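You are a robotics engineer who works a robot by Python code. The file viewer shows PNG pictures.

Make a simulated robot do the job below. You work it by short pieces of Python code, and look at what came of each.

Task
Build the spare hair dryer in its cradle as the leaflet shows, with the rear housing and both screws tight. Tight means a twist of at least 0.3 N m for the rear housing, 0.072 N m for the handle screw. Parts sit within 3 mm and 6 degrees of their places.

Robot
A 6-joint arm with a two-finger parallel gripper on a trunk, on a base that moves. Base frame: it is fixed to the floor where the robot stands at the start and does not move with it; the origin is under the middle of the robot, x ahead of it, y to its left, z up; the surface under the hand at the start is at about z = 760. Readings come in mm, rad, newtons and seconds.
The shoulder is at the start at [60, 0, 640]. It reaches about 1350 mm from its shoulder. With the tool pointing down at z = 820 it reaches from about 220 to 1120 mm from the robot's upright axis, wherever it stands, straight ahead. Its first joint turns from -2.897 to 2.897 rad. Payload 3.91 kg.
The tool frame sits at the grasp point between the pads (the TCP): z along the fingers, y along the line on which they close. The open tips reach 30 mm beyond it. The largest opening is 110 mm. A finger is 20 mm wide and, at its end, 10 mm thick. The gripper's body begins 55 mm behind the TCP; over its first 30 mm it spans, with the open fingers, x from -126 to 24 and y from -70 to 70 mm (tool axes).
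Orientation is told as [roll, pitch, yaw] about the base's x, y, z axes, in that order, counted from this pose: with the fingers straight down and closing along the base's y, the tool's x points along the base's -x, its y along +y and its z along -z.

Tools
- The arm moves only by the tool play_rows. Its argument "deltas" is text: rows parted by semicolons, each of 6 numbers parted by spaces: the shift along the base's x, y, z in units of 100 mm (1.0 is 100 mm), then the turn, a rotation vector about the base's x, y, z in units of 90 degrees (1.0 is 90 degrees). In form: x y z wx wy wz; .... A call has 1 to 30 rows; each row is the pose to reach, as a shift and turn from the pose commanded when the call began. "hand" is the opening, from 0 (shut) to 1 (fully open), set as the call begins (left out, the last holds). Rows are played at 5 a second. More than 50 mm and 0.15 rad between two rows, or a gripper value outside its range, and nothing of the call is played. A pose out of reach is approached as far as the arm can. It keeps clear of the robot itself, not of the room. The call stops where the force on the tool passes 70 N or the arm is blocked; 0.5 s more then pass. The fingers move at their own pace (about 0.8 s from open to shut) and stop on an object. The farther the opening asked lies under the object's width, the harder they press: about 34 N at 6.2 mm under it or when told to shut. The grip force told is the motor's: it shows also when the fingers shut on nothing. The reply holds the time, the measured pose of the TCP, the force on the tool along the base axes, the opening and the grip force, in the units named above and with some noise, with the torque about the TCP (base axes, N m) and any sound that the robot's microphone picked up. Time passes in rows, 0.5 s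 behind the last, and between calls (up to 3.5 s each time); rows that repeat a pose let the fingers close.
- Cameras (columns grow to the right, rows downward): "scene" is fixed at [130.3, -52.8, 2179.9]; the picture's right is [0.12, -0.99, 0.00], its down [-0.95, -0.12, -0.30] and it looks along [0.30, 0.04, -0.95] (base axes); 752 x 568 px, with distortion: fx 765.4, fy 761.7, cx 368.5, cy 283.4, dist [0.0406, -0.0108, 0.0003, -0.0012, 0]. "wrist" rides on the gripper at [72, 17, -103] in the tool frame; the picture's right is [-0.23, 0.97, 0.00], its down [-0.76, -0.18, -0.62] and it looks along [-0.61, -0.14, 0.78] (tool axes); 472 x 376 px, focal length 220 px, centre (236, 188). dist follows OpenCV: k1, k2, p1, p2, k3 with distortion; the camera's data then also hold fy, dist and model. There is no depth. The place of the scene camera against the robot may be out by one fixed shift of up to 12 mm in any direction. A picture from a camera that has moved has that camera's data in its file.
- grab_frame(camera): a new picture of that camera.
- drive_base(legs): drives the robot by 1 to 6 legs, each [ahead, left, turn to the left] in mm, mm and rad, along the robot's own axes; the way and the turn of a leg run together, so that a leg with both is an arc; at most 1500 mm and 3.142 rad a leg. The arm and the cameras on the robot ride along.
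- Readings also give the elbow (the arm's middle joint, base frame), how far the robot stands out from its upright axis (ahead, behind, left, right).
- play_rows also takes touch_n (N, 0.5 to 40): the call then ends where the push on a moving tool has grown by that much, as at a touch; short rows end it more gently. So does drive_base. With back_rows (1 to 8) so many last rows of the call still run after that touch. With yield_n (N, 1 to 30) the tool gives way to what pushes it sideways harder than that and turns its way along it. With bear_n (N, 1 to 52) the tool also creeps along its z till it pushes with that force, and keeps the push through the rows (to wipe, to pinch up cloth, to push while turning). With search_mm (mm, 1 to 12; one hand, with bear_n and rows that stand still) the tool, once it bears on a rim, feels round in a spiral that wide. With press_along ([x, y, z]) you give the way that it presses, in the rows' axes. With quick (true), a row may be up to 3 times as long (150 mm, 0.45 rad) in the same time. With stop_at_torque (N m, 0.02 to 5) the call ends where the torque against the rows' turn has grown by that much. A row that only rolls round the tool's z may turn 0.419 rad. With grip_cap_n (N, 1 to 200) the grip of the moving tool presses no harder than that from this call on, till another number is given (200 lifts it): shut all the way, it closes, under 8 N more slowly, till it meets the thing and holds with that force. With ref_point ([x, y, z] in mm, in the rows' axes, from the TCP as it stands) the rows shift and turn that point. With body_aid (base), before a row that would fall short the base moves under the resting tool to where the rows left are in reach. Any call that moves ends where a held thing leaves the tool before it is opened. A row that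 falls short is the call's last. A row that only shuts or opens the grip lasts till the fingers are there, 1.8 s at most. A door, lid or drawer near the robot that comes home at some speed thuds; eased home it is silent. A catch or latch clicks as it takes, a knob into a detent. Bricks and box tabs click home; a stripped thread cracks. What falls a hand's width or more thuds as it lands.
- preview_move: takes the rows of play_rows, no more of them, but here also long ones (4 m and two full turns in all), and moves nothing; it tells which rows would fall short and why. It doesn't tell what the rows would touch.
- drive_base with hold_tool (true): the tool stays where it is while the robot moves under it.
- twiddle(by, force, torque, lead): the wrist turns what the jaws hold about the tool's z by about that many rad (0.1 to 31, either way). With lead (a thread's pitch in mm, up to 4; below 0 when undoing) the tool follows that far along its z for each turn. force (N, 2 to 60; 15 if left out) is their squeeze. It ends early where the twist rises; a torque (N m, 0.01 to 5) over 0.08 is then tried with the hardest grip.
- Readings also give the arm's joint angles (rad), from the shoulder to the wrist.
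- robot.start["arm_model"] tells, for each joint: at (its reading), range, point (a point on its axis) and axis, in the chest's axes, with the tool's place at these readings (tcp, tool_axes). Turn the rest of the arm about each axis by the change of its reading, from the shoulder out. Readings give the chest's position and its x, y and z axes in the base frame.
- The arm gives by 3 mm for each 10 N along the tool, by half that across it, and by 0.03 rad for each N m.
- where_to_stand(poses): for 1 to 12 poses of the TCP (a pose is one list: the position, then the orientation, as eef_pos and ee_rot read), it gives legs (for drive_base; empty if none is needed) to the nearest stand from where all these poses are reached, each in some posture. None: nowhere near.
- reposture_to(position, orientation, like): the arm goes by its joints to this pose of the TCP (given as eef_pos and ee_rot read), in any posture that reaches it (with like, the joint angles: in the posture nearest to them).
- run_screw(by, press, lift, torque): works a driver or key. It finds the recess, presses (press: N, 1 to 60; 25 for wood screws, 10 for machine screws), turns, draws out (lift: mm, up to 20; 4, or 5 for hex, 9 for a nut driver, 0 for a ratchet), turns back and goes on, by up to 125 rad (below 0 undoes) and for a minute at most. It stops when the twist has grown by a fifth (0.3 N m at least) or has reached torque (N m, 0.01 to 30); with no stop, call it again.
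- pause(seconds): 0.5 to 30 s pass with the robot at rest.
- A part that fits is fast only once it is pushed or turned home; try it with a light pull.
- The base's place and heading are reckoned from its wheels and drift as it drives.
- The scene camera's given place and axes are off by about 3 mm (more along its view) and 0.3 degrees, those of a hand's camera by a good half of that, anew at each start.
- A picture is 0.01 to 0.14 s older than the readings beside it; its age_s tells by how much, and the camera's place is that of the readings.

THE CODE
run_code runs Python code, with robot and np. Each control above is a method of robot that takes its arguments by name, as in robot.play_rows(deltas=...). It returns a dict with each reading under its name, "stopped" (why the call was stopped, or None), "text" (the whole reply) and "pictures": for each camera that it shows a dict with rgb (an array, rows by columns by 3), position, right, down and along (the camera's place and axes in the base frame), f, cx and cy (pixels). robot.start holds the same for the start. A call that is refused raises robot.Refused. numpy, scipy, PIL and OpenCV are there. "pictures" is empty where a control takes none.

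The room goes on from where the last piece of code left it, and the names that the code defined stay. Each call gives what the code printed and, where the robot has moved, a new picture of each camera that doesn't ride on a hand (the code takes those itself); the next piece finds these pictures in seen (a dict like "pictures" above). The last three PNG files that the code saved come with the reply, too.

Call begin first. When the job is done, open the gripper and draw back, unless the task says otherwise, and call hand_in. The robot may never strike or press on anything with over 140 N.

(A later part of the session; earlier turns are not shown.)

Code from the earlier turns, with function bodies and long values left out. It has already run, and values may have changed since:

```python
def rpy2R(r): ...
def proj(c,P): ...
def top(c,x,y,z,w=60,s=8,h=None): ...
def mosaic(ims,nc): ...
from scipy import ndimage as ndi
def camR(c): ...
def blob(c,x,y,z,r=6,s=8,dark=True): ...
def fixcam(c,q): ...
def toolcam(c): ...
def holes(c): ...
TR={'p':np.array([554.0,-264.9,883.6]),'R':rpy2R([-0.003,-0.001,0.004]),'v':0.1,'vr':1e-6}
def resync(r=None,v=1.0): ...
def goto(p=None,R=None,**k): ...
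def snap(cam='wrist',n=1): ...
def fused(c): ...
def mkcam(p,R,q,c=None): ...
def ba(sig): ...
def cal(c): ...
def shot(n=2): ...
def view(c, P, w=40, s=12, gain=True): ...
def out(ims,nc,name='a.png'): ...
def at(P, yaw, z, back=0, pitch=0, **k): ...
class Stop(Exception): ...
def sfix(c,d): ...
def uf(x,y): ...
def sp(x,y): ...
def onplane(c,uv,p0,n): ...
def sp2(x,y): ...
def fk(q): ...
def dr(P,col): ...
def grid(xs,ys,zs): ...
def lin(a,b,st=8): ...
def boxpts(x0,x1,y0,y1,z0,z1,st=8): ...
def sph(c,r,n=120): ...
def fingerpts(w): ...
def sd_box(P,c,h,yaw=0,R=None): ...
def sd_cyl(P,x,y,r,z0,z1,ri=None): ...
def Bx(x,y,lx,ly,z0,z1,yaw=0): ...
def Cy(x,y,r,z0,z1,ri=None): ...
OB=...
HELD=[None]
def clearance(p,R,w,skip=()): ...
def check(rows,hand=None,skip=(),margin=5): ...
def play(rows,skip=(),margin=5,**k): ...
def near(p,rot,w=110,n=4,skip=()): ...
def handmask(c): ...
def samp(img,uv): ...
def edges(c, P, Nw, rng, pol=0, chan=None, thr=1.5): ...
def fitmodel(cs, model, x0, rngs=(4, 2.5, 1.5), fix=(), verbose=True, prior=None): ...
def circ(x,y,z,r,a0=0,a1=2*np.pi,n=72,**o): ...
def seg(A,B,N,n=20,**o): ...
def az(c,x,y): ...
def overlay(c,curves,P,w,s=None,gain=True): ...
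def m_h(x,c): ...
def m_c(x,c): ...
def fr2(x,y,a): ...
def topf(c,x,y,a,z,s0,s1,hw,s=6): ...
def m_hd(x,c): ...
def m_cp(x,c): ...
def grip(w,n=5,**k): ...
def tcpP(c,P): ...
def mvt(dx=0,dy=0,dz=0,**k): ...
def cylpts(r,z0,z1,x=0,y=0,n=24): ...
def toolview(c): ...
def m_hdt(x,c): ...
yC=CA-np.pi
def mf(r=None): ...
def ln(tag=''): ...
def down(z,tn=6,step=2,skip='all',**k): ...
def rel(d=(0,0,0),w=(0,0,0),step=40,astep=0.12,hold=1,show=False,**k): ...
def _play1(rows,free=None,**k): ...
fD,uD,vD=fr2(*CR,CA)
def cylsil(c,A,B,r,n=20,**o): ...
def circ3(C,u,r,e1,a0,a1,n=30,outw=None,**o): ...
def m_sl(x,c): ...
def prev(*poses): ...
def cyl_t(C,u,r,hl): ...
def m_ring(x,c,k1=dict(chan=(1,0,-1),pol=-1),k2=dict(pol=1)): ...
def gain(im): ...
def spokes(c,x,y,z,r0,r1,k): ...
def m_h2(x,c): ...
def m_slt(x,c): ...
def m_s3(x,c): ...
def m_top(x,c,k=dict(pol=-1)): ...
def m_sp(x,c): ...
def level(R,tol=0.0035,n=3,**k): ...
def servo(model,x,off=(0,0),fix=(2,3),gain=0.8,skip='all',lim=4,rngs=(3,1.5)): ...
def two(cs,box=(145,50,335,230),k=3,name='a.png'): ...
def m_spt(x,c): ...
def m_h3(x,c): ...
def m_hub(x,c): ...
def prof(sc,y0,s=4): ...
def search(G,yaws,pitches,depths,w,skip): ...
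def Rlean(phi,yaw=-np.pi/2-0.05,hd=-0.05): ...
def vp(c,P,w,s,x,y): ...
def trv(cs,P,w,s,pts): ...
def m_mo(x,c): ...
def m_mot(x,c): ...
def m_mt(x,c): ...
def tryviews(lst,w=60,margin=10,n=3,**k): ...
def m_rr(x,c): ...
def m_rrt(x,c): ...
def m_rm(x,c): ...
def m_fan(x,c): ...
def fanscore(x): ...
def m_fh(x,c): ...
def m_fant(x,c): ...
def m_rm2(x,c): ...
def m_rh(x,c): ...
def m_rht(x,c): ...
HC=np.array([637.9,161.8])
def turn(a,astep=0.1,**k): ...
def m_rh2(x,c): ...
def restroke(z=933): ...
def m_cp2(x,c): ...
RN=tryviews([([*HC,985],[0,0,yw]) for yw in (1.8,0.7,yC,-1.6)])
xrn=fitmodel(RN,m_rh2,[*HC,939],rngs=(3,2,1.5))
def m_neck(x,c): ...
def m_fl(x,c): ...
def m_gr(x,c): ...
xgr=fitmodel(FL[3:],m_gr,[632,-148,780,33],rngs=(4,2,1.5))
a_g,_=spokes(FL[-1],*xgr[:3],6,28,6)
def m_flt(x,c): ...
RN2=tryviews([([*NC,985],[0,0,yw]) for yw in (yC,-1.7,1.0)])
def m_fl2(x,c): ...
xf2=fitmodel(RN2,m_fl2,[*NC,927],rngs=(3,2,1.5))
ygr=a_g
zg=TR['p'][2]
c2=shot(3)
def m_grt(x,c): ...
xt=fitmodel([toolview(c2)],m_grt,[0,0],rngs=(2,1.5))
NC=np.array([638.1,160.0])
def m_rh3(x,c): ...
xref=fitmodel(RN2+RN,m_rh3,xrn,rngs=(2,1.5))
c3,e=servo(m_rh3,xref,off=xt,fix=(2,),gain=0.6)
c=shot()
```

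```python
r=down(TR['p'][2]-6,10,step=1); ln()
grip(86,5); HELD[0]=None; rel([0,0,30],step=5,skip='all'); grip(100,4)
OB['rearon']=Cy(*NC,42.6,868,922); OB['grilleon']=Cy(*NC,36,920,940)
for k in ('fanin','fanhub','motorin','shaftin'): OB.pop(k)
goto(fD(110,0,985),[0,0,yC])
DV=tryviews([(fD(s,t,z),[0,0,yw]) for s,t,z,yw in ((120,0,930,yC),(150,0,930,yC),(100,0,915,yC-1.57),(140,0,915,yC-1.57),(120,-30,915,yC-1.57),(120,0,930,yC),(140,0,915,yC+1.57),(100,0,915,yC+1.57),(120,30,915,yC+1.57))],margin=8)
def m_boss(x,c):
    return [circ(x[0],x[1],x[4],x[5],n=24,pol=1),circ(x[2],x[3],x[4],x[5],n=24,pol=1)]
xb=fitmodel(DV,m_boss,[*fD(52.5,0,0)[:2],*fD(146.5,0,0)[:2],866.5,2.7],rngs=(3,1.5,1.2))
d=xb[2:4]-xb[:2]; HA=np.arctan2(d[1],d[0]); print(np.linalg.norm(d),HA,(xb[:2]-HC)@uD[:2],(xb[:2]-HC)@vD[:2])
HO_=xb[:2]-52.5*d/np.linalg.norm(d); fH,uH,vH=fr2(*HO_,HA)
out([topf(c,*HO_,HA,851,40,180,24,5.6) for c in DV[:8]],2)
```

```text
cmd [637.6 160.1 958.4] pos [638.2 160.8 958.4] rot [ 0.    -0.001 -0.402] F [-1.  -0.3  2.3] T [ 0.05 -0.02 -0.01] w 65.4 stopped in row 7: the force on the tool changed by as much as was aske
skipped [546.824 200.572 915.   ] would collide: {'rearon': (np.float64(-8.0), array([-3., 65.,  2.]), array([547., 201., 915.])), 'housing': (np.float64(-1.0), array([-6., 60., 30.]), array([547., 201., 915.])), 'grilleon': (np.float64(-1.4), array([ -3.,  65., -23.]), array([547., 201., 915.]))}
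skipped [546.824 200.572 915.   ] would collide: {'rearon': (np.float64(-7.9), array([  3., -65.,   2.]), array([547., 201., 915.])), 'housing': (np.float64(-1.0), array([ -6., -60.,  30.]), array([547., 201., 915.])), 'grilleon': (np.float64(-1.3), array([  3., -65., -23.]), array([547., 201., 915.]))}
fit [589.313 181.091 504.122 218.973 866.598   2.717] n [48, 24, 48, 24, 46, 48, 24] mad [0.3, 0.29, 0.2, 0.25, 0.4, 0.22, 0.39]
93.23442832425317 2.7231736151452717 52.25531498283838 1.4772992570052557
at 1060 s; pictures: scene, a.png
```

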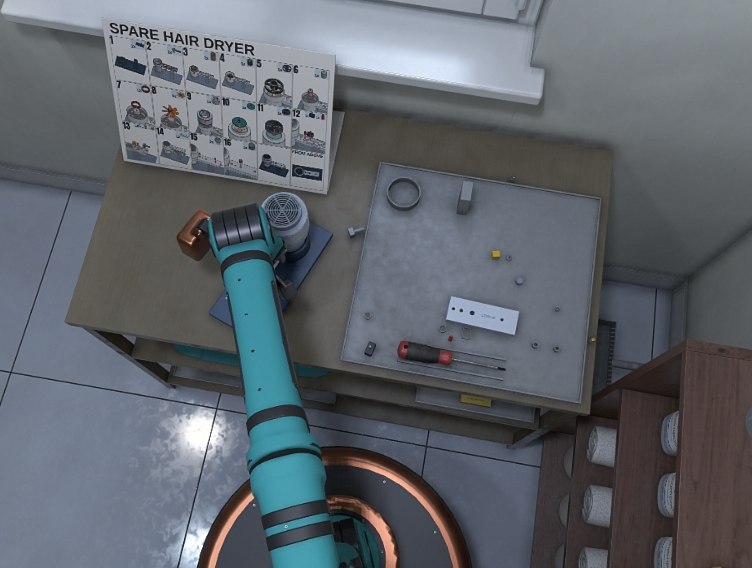

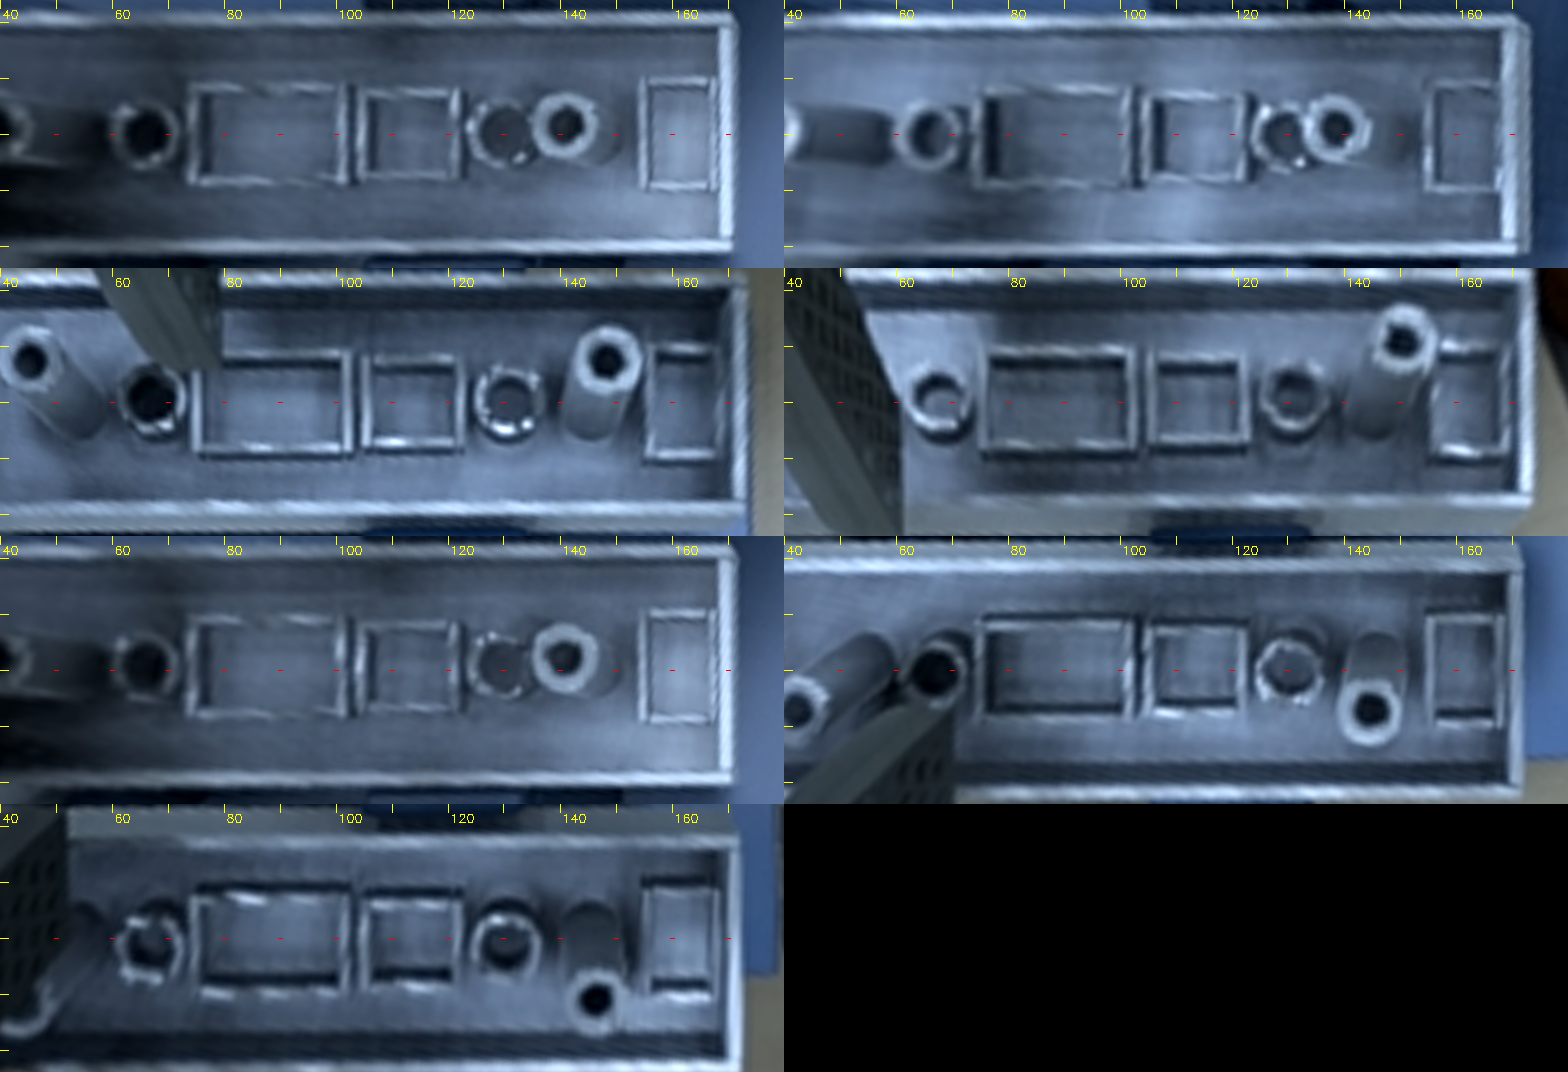

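```python
OB['handle']=Bx(*fH(105,0,0)[:2],134,43,843,857,HA); OB['boss1']=Cy(*fH(52.5,0,0)[:2],5.6,848,867); OB['boss2']=Cy(*fH(145.5,0,0)[:2],5.6,848,867)
goto(fD(120,0,960),[0,0,0.5]); goto([470,0,950],[0,0,0]); grip(60,4); goto([455,-18,860])
Psw=np.array([450,-18,775.]); Pl=np.array([487,-166,775.])
SW=tryviews([([450,-18,826],[0,0,0]),([485,-18,826],[0,0,0]),([450,-18,828],[0,0,-1.5]),([450,-18,835],[0,0,-2.4]),([450,-18,835],[0,0,0.8])],margin=6)
goto([470,-100,860],[0,0,0.8])
LM=tryviews([([487,-166,836],[0,0,1.3]),([487,-166,836],[0,0,0]),([470,-166,836],[0,0,0]),([487,-166,836],[0,0,-1.5]),([487,-166,836],[0,0,-2.2])],margin=6)
out([view(c,Psw,45,7) for c in SW]+[view(c,Pl,45,7) for c in LM],5); print(len(SW),len(LM))
```

```text
5 5
at 1093 s; pictures: scene, a.png
```

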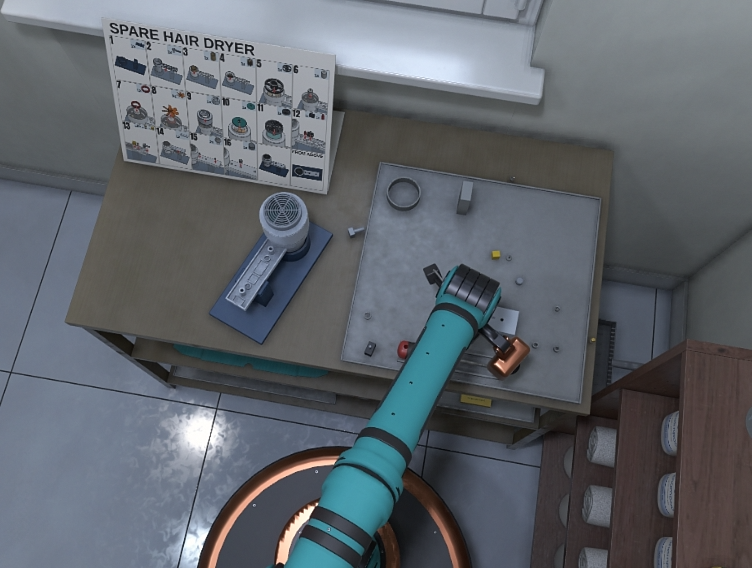

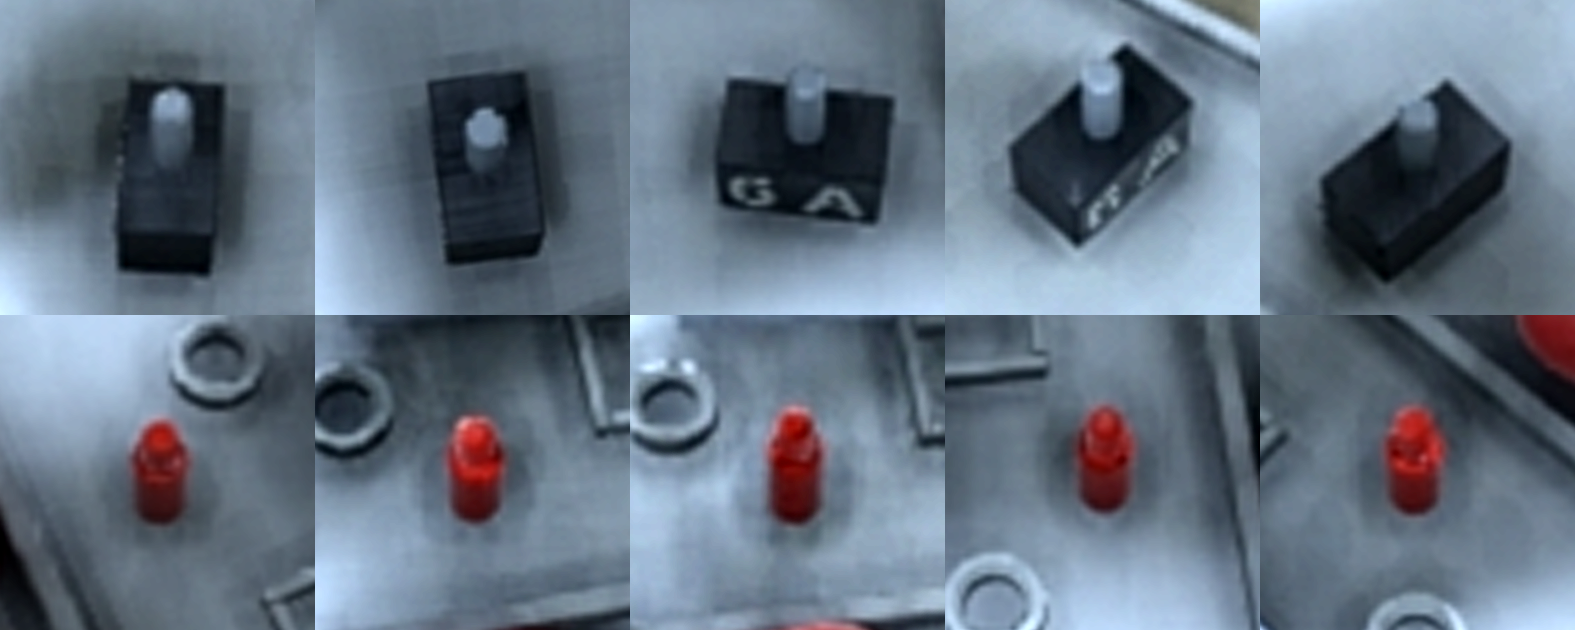

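```python
def boxsil(c,C,a,lx,ly,z0,z1,**k):
    f,u,v=fr2(C[0],C[1],a); o=[]; cp=c['position']; q=np.array([(cp-f(0,0,0))@u,(cp-f(0,0,0))@v])
    if 'vis' not in c: c['vis']={}
    key=(round(lx),round(ly/4),round(C[0]/30),round(C[1]/30))
    for ax,(h,h2,e,e2) in enumerate(((lx/2,ly/2,u,v),(ly/2,lx/2,v,u))):
        for s in (1,-1):
            front=BV(c,ax,s,q[ax]*s>h); z=z0 if front else z1; M=f(0,0,z)+s*h*e
            o.append(seg(M-e2*h2,M+e2*h2,s*e,max(6,int(h2*1.5)),**k))
    return o
_bv={}
def BV(c,ax,s,val): return _bv.setdefault((c.get('id'),'tp' in c and float(np.abs(c['tp']).sum())==0,ax,s),val)
def m_sw(x,c): return boxsil(c,x[:2],x[3],x[4],x[5],766,x[2],pol=1)
_bv.clear(); xsw=fitmodel(SW,m_sw,[449,-19,780,-0.2,24,14],rngs=(4,2,1.5))
print('stem',*trv(SW,Psw,45,7,[(173,103),(486,124),(807,78),(1101,72),(1416,116)]))
def m_lm(x,c):
    a=az(c,x[0],x[1]); k=dict(chan=(1,-.5,-.5),pol=-1)
    return cylsil(c,[x[0],x[1],x[2]-14],[x[0],x[1],x[2]],x[3],8,**k)+[circ(x[0],x[1],x[2]-15,x[3],a+2,a+4.3,n=12,**k),circ(x[0],x[1],x[4],2.0,a-1,a+1,n=8,**k)]
xl=fitmodel(LM,m_lm,[487,-166,781,4,787],fix=(2,),rngs=(3,1.5,1.2))
out([overlay(c,m_sw(xsw,c),Psw,45,7) for c in SW]+[overlay(c,m_lm(xl,c),Pl,45,7) for c in LM],5)
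for nm,s,z,w in (('lamp',69.5,886.5,12),('switch',88.5,886.5,18),('cap',113.5,886.5,16),('fuse',128.5,887,12),('cord',161.5,887,20)):
    print(nm,[(round(dy,2),near(fH(s,0,z),[0,0,HA+dy],w,1,('handle',))[0][:2]) for dy in (0,-0.6,-np.pi,-np.pi/2)])
```

```text
Traceback (most recent call last):
  File "code101", line 14, in <module>
    _bv.clear(); xsw=fitmodel(SW,m_sw,[449,-19,780,-0.2,24,14],rngs=(4,2,1.5))
                     ~~~~~~~~^^^^^^^^^^^^^^^^^^^^^^^^^^^^^^^^^^^^^^^^^^^^^^^^^
  File "code25", line 47, in fitmodel
    s=least_squares(res,x[fr],loss='cauchy',f_scale=0.5); x[fr]=s.x
  File "code25", line 43, in res
    r.append(np.concatenate([(((proj(c,P)-e)*n).sum(1))[ok] for (P,N,o),(e,n,ok) in zip(model(xx,c),Ec)]))
                                ~~~~~~~~~^~
ValueError: operands could not be broadcast together with shapes (13,2) (10,2)
at 1093 s; pictures: none, as the robot has not moved
```

```python
def boxsil(c,C,a,lx,ly,z0,z1,**k):
    f,u,v=fr2(C[0],C[1],a); o=[]; cp=c['position']; q=np.array([(cp-f(0,0,0))@u,(cp-f(0,0,0))@v])
    for ax,(h,h2,e,e2) in enumerate(((lx/2,ly/2,u,v),(ly/2,lx/2,v,u))):
        for s in (1,-1):
            front=BV(c,ax,s,q[ax]*s>h); z=z0 if front else z1; M=f(0,0,z)+s*h*e
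            o.append(seg(M-e2*h2*.9,M+e2*h2*.9,s*e,12,**k))
    return o
_bv.clear(); xsw=fitmodel(SW,m_sw,[449,-19,780,-0.2,24,14],rngs=(4,2,1.5))
print('stem',*trv(SW,Psw,45,7,[(173,103),(486,124),(807,78),(1101,72),(1416,116)]))
def m_lm(x,c):
    a=az(c,x[0],x[1]); k=dict(chan=(1,-.5,-.5),pol=-1)
    return cylsil(c,[x[0],x[1],x[2]-14],[x[0],x[1],x[2]],x[3],8,**k)+[circ(x[0],x[1],x[2]-15,x[3],a+2,a+4.3,n=12,**k),circ(x[0],x[1],x[4],2.0,a-1,a+1,n=8,**k)]
xl=fitmodel(LM,m_lm,[487,-166,781,4,787],fix=(2,),rngs=(3,1.5,1.2))
out([overlay(c,m_sw(xsw,c),Psw,45,7) for c in SW]+[overlay(c,m_lm(xl,c),Pl,45,7) for c in LM],5)
for nm,s,z,w in (('lamp',69.5,886.5,12),('switch',88.5,886.5,18),('cap',113.5,886.5,16),('fuse',128.5,887,12),('cord',161.5,887,20)):
    print(nm,[(round(dy,2),near(fH(s,0,z),[0,0,HA+dy],w,1,('handle',))[0][:2]) for dy in (0,-0.6,-np.pi,-np.pi/2)])
```

```text
fit [447.533 -19.323 779.484  -0.277  24.059  14.291] n [48, 48, 46, 46, 48] mad [0.19, 0.55, 0.12, 0.1, 0.14]
stem [447.563 -19.447 795.071] [array([ 0. , -0.1]), array([-0.8, -1.4]), array([ 0.5, -0. ]), array([-0.1, -0.1]), array([-0.2,  0.8])]
fit [ 486.645 -166.937  781.       3.449  788.771] n [36, 36, 36, 36, 36] mad [0.3, 0.6, 0.19, 0.29, 0.15]
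lamp [(0, ('boss1', 3.6)), (-0.6, ('boss1', -1.3)), (-3.14, ('grilleon', -8.5)), (-1.57, ('boss1', -3.4))]
switch [(0, ('cpost', 6.7)), (-0.6, ('cpost', 4.5)), (-3.14, ('grilleon', -8.5)), (-1.57, ('grilleon', 1.5))]
cap [(0, ('cpost', 4.5)), (-0.6, ('cpost', 4.5)), (-3.14, ('grilleon', -8.5)), (-1.57, ('cpost', 4.5))]
fuse [(0, ('boss2', 3.6)), (-0.6, ('boss2', -1.3)), (-3.14, ('grilleon', -9.0)), (-1.57, ('boss2', -3.4))]
cord [(0, ('boss2', 6.1)), (-0.6, ('boss2', -2.3)), (-3.14, ('grilleon', -0.8)), (-1.57, ('boss2', -3.4))]
at 1093 s; pictures: a.png
```

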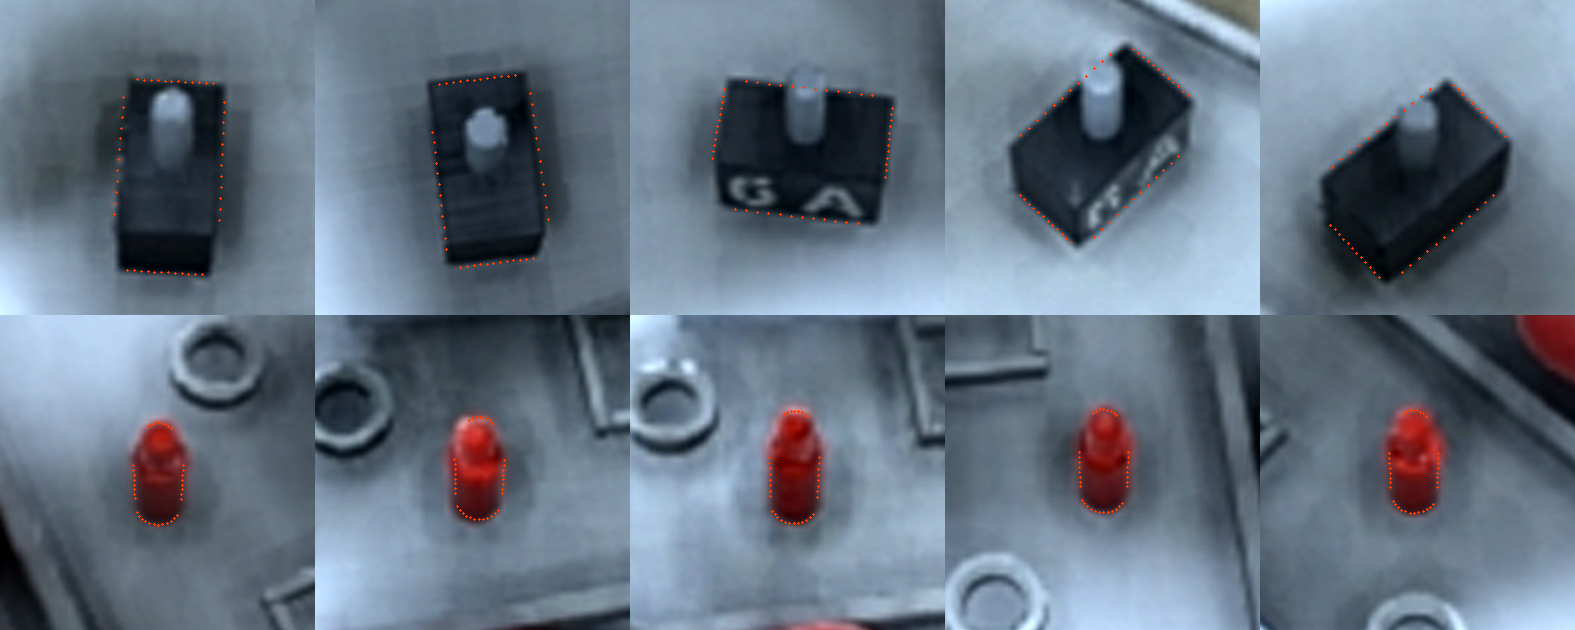

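```python
OB['lamp']=Cy(*xl[:2],4,760,789); OB['switch']=Bx(*xsw[:2],24,14,760,795,xsw[3])
goto([487,-166,850],[0,0,0]); grip(18,5)
Rl=rpy2R([0,0,0]); pl=np.r_[xl[:2],0]-Rl@np.array([2,0,0])
goto(pl+[0,0,804.5],Rl,step=4,touch_n=2,hold=2,margin=3); level(Rl); ln()
c,e=servo(m_lm,xl,off=(2,0),fix=(2,3,4))
grip(0,9,grip_cap_n=12); ln(); zg=TR['p'][2]
rel([0,0,20],step=4,skip='all',hold=2); c2=shot(3)
def m_lmt(x,c):
    k=dict(chan=(1,-.5,-.5),pol=-1); z0=zg-766
    return [circ(x[0],x[1],z0,3.45,-0.9,1.4,n=12,**k),circ(x[2],x[3],z0-22.8,2.0,np.pi-0.8,np.pi+1.2,n=8,**k)]+cylsil(c,[x[0],x[1],z0-1],[x[0],x[1],z0-7],3.45,6,**k)
tv=toolview(c2); tv['mask']=tv['mask']&False
xt=fitmodel([tv],m_lmt,[2,0,2,0],rngs=(2,1.5))
two([c,c2],(200,115,275,190),8)
```

```text
cmd [ 488.7 -166.9  804.5] pos [ 488.9 -166.8  804.8] rot [-0.001  0.001 -0.001] F [ 0.4 -0.4  0. ] T [0.01 0.01 0.  ] w 18.3 
target in tool [ 1.72  0.17 23.6 ] world [ 486.8 -166.9]
 cmd [ 488.7 -166.9  804.5] pos [ 488.5 -166.8  804.5] rot [0.    0.    0.001] F [0.  0.  0.2] T [-0.03 -0.03  0.01] w 6.8 
fit [ 1.673 -0.287  2.262 -0.289] n [28] mad [0.1]
at 1107 s; pictures: scene, a.png
```

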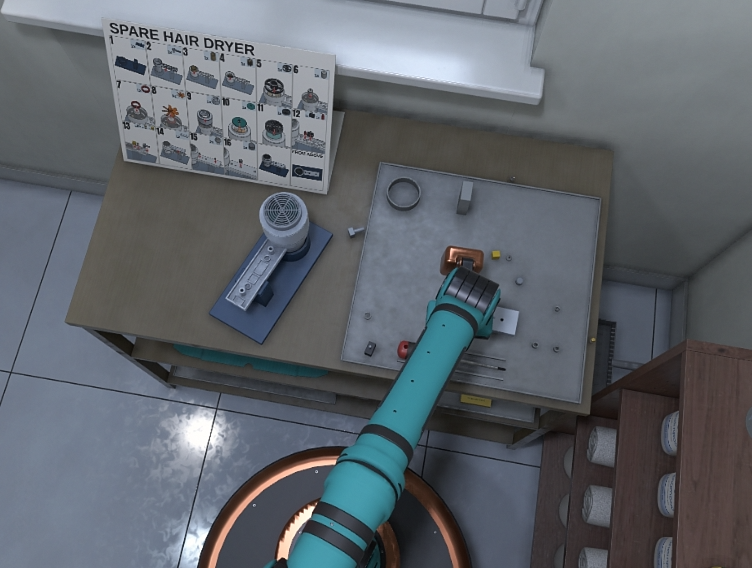

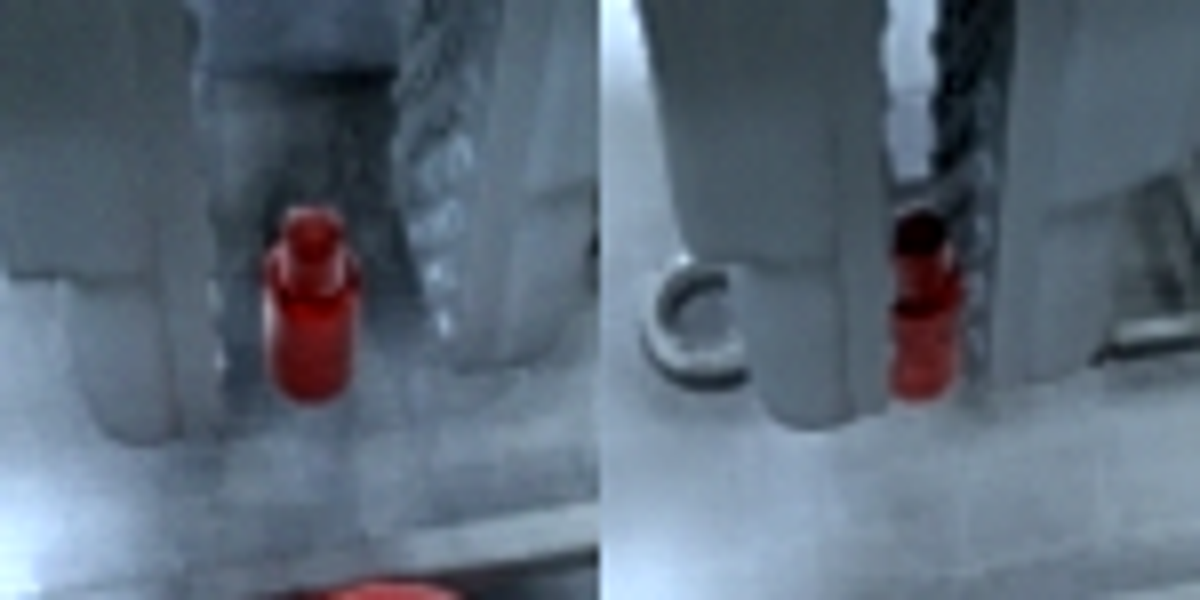

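```python
del OB['lamp']; HELD[0]=cylpts(4,15,38.5,1.7,0,8)
rel([0,0,130],step=30,skip=('tray',)); goto([480,60,975],[0,0,1.4],step=35); RH_=rpy2R([0,0,HA])
goto(fH(100,0,965),RH_,step=35)
HV2=tryviews([(fH(s,t,z),RH_) for s,t,z in ((100,0,925),(72,-28,915),(69.2,0,903))],margin=3)
two(HV2,(140,0,340,230),3)
```

```text
at 1118 s; pictures: scene, a.png
```

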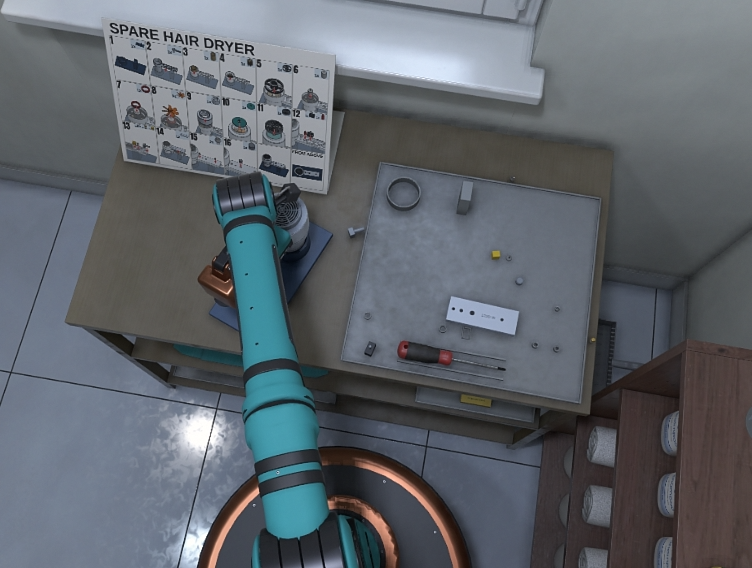

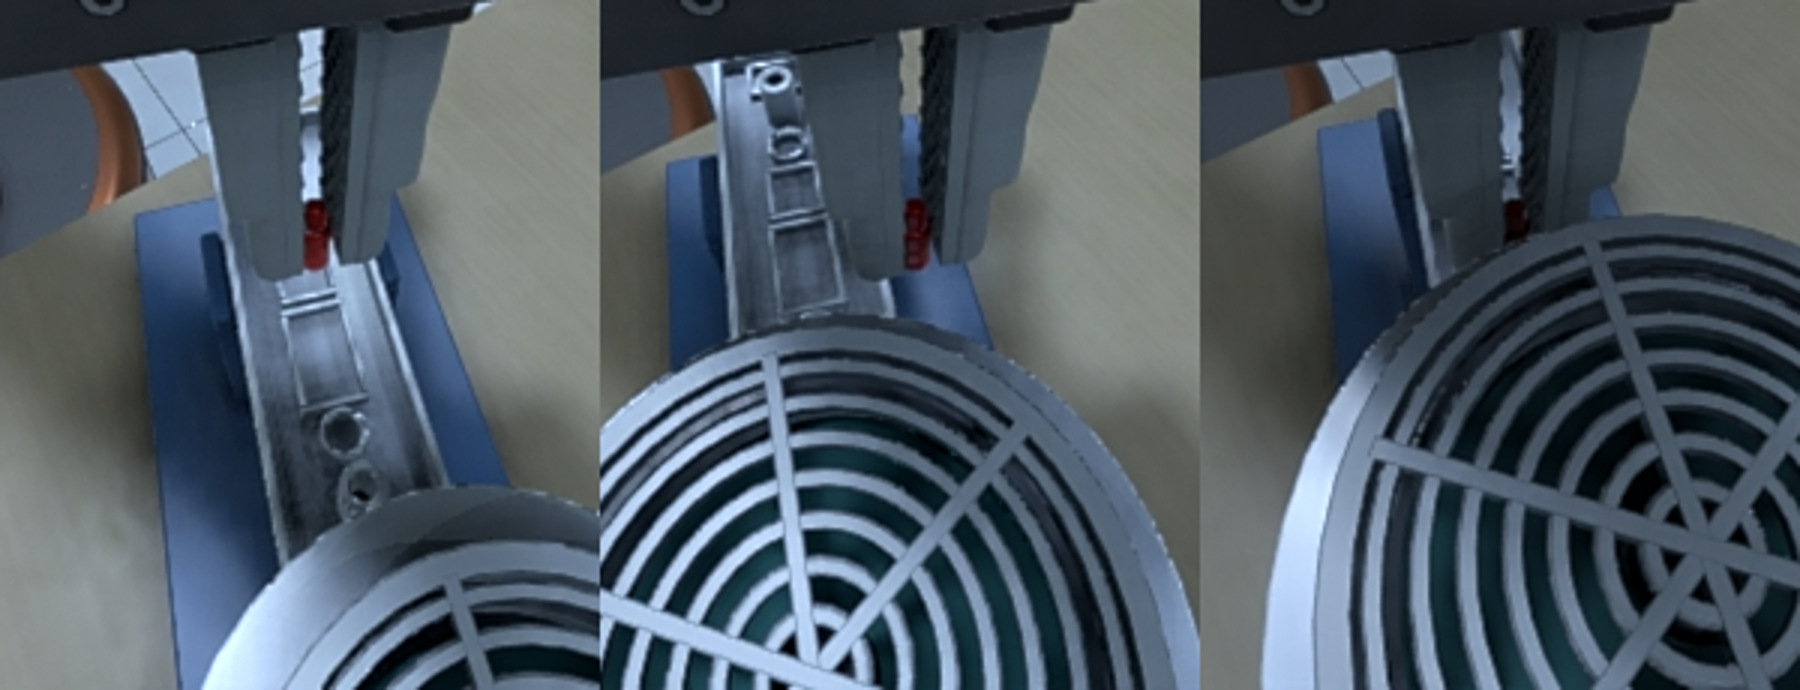

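```python
def m_gsp(x,c):
    o=[]; C=np.array(x[:3])
    for i in range(6):
        a=x[3]+i*np.pi/3; e=np.array([np.cos(a),np.sin(a),0]); t=np.array([-e[1],e[0],0])
        for s in (1,-1): o.append(seg(C+e*4+s*t*x[4],C+e*29+s*t*x[4],s*t,25,pol=-1,thr=12))
    return o
def m_hp(x,c):
    f,u,v=fr2(x[0],x[1],x[2]); o=[circ(*f(52.5,0,0)[:2],866.6,2.7,n=16,pol=1,thr=6),circ(*f(145.5,0,0)[:2],866.6,2.7,n=16,pol=1,thr=6)]
    return o
def m_wall(x,c):
    f,u,v=fr2(x[0],x[1],x[2]); tq=(c['position']-f(0,0,0))@v; o=[]
    for s in (1,-1):
        z=845 if BV(c,5,s,tq*s>21) else 856
        o.append(seg(f(55,21*s,z),f(170,21*s,z),s*v,40,pol=-1,thr=6))
    return o
for c in HV2[1:]: fitmodel([c],m_gsp,[*NC,939,yC,0.7],fix=(2,),rngs=(6,3,1.5))
xg=fitmodel(HV2,m_gsp,[*NC,939,yC,0.7],rngs=(5,3,1.5))
_bv.clear()
for c in HV2[:2]: fitmodel([c],lambda x,c:m_hp(x,c)+m_wall(x,c),[*HO_,HA],fix=(2,),rngs=(2,1.5))
print(HO_)
out([topf(c,*HO_,HA,852,40,180,24,5.6) for c in HV2[:2]],2)
out([overlay(c,m_gsp(xg,c),xg[:3],70,7) for c in HV2],3,'b.png')
```

```text
fit [638.131 159.71  939.     -0.392   0.886] n [133] mad [0.2]
fit [638.058 159.814 939.     -0.392   0.937] n [163] mad [0.1]
fit [638.079 159.758 939.197  -0.391   0.916] n [12, 132, 165] mad [0.66, 0.21, 0.19]
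fit [637.024 159.543   2.723] n [58] mad [0.1]
fit [636.993 160.194   2.723] n [45] mad [0.11]
[637.284 159.759]
at 1118 s; pictures: a.png, b.png
```

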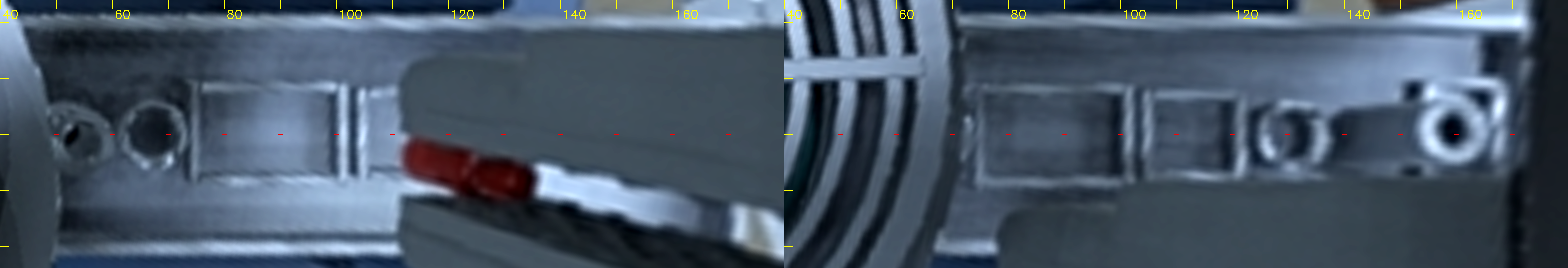

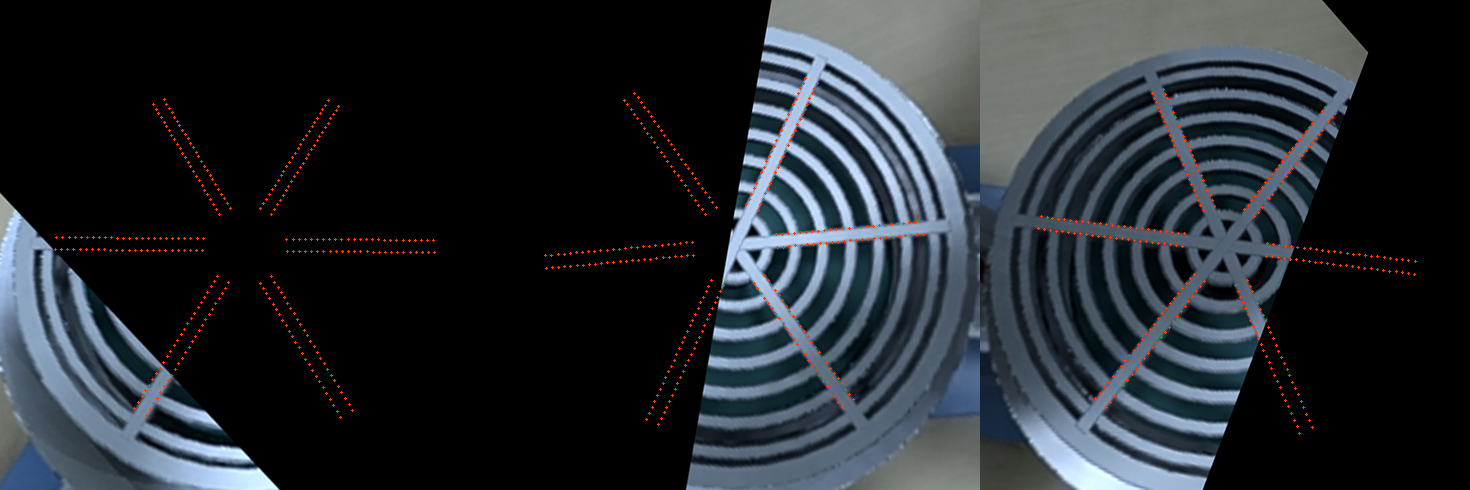

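```python
HO_=np.array([637.15,159.8]); fH,uH,vH=fr2(*HO_,HA); GC=np.array([638.1,159.76])
def aim_g(s,off,z=852,gain=0.8):
    c=shot(2); x=fitmodel([c],m_gsp,xg,fix=(2,3,4),rngs=(5,3,1.5),verbose=False)
    T_=fH(s,0,z)+np.r_[x[:2]-GC,0]; e=tcpP(c,T_); d=e[:2]-np.array(off); print('grille',x[:2].round(2),'target in tool',e.round(2),'move',d.round(2))
    if np.linalg.norm(d)>3: raise Stop('too far')
    if gain and np.linalg.norm(d)>0.35: mvt(d[0]*gain,d[1]*gain,0,skip='all',hold=2)
    return c
goto([*TR['p'][:2],896],skip='all',step=2,touch_n=2,hold=2); level(RH_); ln()
aim_g(67.5,(1.7,-0.3)); aim_g(67.5,(1.7,-0.3),gain=0)
r=down(880,2,step=0.7); ln(); print('lamp bottom',TR['p'][2]-38.5)
```

```text
cmd [573.8 188.  896. ] pos [573.3 188.7 895.7] rot [0.    0.002 2.723] F [-0.   0.2 -0.3] T [0.01 0.01 0.01] w 6.8 
grille [637.67 160.64] target in tool [ 1.18 -0.15 43.93] move [-0.52  0.15]
grille [637.52 160.63] target in tool [ 1.21  0.03 43.86] move [-0.49  0.33]
 cmd [573.4 188.1 889.8] pos [574.1 187.7 889.8] rot [-0.002  0.002  2.723] F [0.  0.8 0.2] T [-0.01  0.    0.  ] w 6.8 stopped in row 11: the force on the tool changed by as much as was ask
lamp bottom 851.3
at 1122 s; pictures: scene
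```

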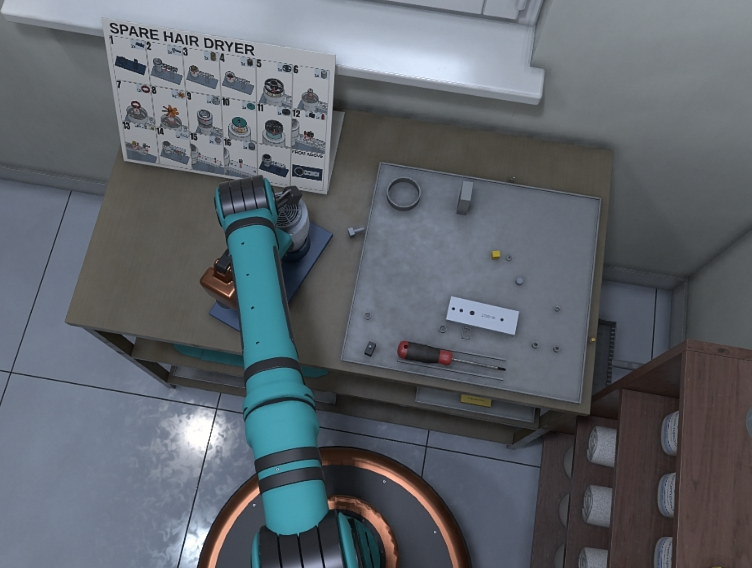

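```python
grip(0,3,grip_cap_n=28)
def still(n=6): 
    r=play([np.zeros(6)]*n,skip='all',free=False); return TR['R'].T@mf(r)
f0=still(); print('F tool',f0.round(2))
for i in range(3):
    rel([0,0,-0.7],hold=1,skip='all',free=False); f=still(); ln(); print('  F tool',f.round(2))
    if f[2]<-4: break
```

```text
F tool [-0.19  0.02 -0.  ]
 cmd [573.4 188.1 889.1] pos [574.  188.6 891. ] rot [0.    0.002 2.723] F [0.1 0.1 0.1] T [-0.02  0.02 -0.02] w 6.9 
  F tool [ 0.01 -0.16 -0.08]
 cmd [573.4 188.1 888.4] pos [574.3 188.6 891.1] rot [0.    0.002 2.723] F [-0.2  0.1  0. ] T [0.   0.   0.02] w 6.9 
  F tool [-0.24 -0.03 -0.03]
 cmd [573.4 188.1 887.7] pos [574.2 189.  890.8] rot [0.    0.002 2.723] F [ 0.1 -0.1 -0.1] T [-0.05  0.02 -0.01] w 6.9 
  F tool [0.1  0.03 0.13]
at 1130 s; pictures: scene
```

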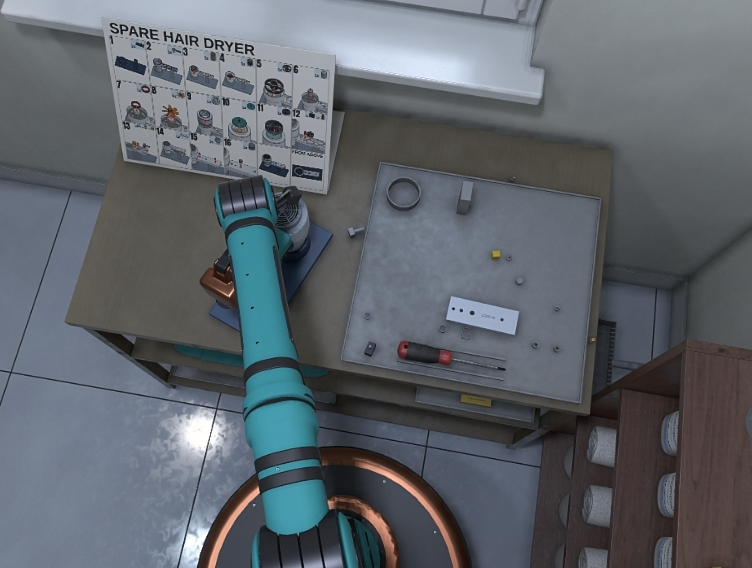

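```python
def m_g2(x,c):
    return m_gsp(x,c)+[circ(x[0],x[1],x[2],x[5],n=90,pol=1,thr=8),circ(x[0],x[1],x[2],x[6],n=60,pol=1,thr=8)]
# ring radii from a radial profile
c=HV2[2]; a=np.linspace(HA-1.2,HA+1.2,200); rr=np.arange(2,35,0.1)
P=np.stack([xg[0]+np.outer(np.cos(a),rr),xg[1]+np.outer(np.sin(a),rr),xg[2]+0*np.outer(a,rr)],-1)
pr_=np.median(samp(c['rgb'].astype(float).mean(2),proj(c,P.reshape(-1,3))).reshape(200,-1),0); g=np.gradient(ndi.gaussian_filter1d(pr_,2))
from scipy.signal import find_peaks
pk=rr[find_peaks(g,height=4)[0]]; print(pk)
xg2=np.r_[xg,pk[np.argmin(abs(pk-23))],pk[np.argmin(abs(pk-13))]]
xg2=fitmodel(HV2[1:],m_g2,xg2,fix=(2,),rngs=(2,1.5))
def truez():
    c=shot(2); x=fitmodel([c],m_g2,xg2,fix=(3,4,5,6),rngs=(4,2,1.5),verbose=False)
    return c['tp']-(x[:3]-xg2[:3])
print(truez())
for i in range(4):
    rel([0,0,-1.0],hold=2,skip='all',free=False); f=still(3); ln(); print('  F tool',f.round(2),'true',truez())
    if f[2]<-3: break
```

```text
[ 7.8 11.8 15.9 19.9 23.8 27.8 30.4 33.3]
fit [638.067 159.738 939.197  -0.392   0.917  23.827  11.863] n [203, 255] mad [0.2, 0.2]
[573.906 187.534 889.922]
 cmd [573.4 188.1 886.7] pos [574.2 187.7 889.1] rot [-0.002  0.002  2.723] F [ 0.1  0.7 -0.1] T [ 0.02  0.01 -0.01] w 6.9 
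  F tool [-0.16 -0.67  0.13] true [573.925 187.112 888.645]
 cmd [573.4 188.1 885.7] pos [573.3 187.2 888.5] rot [-0.002  0.     2.723] F [0.  2.3 0.8] T [ 0.09 -0.03  0.01] w 6.9 
  F tool [-0.89 -2.08 -0.83] true [573.902 187.006 887.56 ]
 cmd [573.4 188.1 884.7] pos [573.5 187.4 886.6] rot [-0.002  0.     2.723] F [0.1 2.1 0.6] T [0.08 0.02 0.  ] w 6.9 
  F tool [-0.75 -1.99 -0.62] true [573.912 186.944 886.429]
 cmd [573.4 188.1 883.7] pos [575.  189.3 886.5] rot [0.    0.    2.723] F [-0.7 -0.2  0.2] T [0.04 0.02 0.  ] w 6.9 
  F tool [-0.54  0.43 -0.2 ] true [574.485 187.473 886.28 ]
at 1136 s; pictures: scene
```

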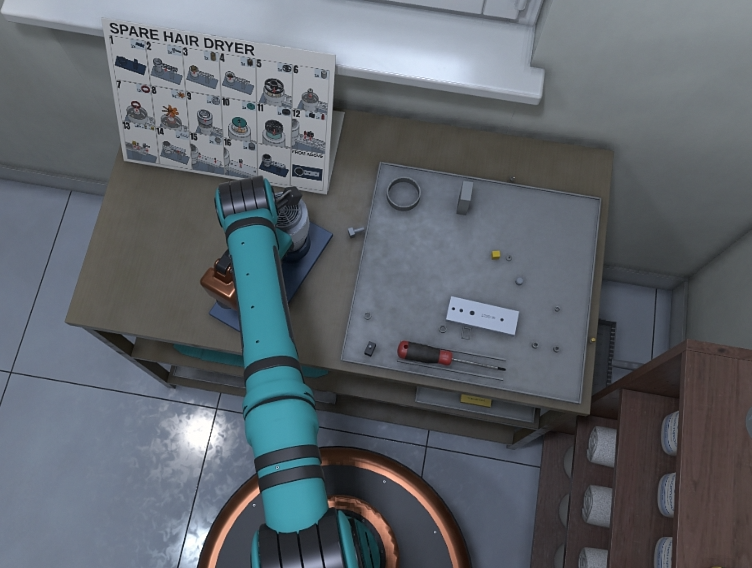

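```python
TR['p'][2]=886.0
for i in range(4):
    rel([0,0,-0.9],hold=2,skip='all',free=False); f=still(3); ln(); print('  F tool',f.round(2),'true',truez())
    if f[2]<-4: break
rel([0,0,1.0],hold=1,skip='all',free=False)
grip(14,5); HELD[0]=None
rel([0,0,30],step=3,skip='all',touch_n=3)
OB['lampin']=Cy(*fH(67.5,0,0)[:2],4,848,871)
goto(fH(105,0,930),RH_); grip(50,4); c=shot(3)
goto(fH(100,0,930),[0,0,HA-1.57],hold=2); c2=shot(3)
out([view(k,fH(72,0,855),60,8) for k in (c,c2)],2)
```

```text
cmd [573.4 188.1 885.1] pos [574.9 189.5 886.5] rot [0.    0.002 2.723] F [-0.2 -0.7  3.1] T [-0.03 -0.02  0.01] w 6.9 
  F tool [ 0.08  0.72 -3.06] true [574.438 187.681 886.226]
 cmd [573.4 188.1 884.2] pos [574.9 189.2 886.4] rot [-0.003  0.002  2.723] F [-0.4  1.4  8.3] T [0.06 0.04 0.  ] w 6.9 
  F tool [-0.99 -1.13 -8.3 ] true [574.455 187.452 886.177]
at 1148 s; pictures: scene, a.png
```

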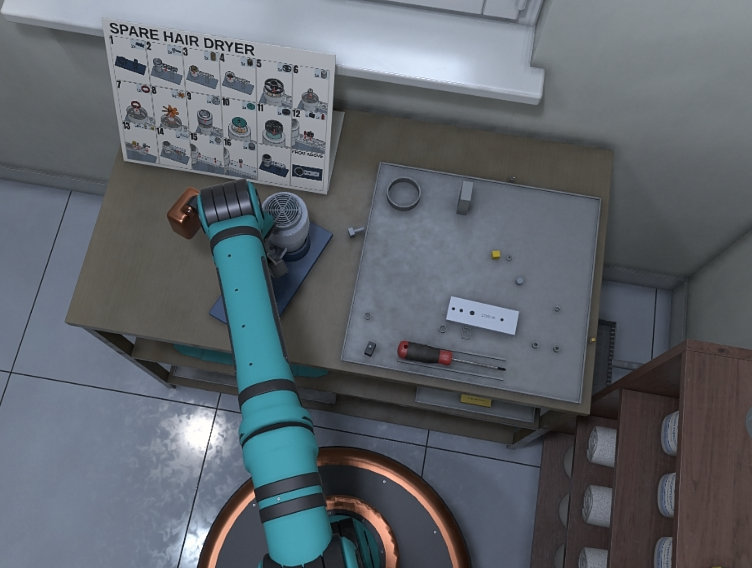

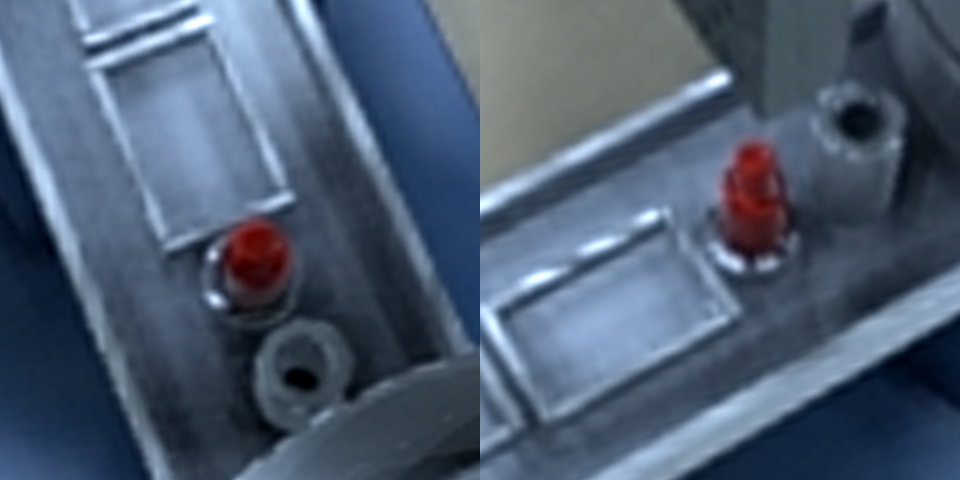

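```python
ysw=xsw[3]+np.pi
goto(fH(140,0,950),[0,0,1.8]); goto([450,0,940],[0,0,2.5]); goto([*xsw[:2],850],[0,0,ysw],step=30); grip(25,5)
goto([*xsw[:2],804.5],step=4,touch_n=2,hold=2,margin=3); level([0,0,ysw]); ln()
_bv.clear(); c,e=servo(m_sw,xsw,fix=(2,4,5))
grip(0,9,grip_cap_n=25); ln(); zg=TR['p'][2]
rel([0,0,20],step=4,skip='all',hold=2); c2=shot(3)
def m_swt(x,c):
    z0=zg-766; z1=zg-779.5; k=dict(pol=1)
    return [seg([x[0]+12,-6,z0],[x[0]+12,6,z0],[1,0,0],12,**k),seg([x[1]-12,-5,z1],[x[1]-12,1,z1],[-1,0,0],8,**k)]
tv=toolview(c2); tv['mask']=tv['mask']&False
xt=fitmodel([tv],m_swt,[0,0],rngs=(2,1.5))
two([c,c2],(195,110,280,195),7)
```

```text
cmd [447.5 -19.4 804.7] pos [447.2 -19.9 805.7] rot [0.001 0.002 2.865] F [0.1 0.2 0.3] T [ 0.   -0.04 -0.01] w 25.3 
target in tool [-0.57 -1.66 25.78] world [447.3 -18.9]
 cmd [447.3 -18.2 804.8] pos [446.4 -19.8 805.4] rot [0.003 0.    2.865] F [-0.  -0.1  0. ] T [-0.01  0.02 -0.02] w 12.7 
fit [-0.199 -0.706] n [20] mad [0.05]
at 1163 s; pictures: scene, a.png
```

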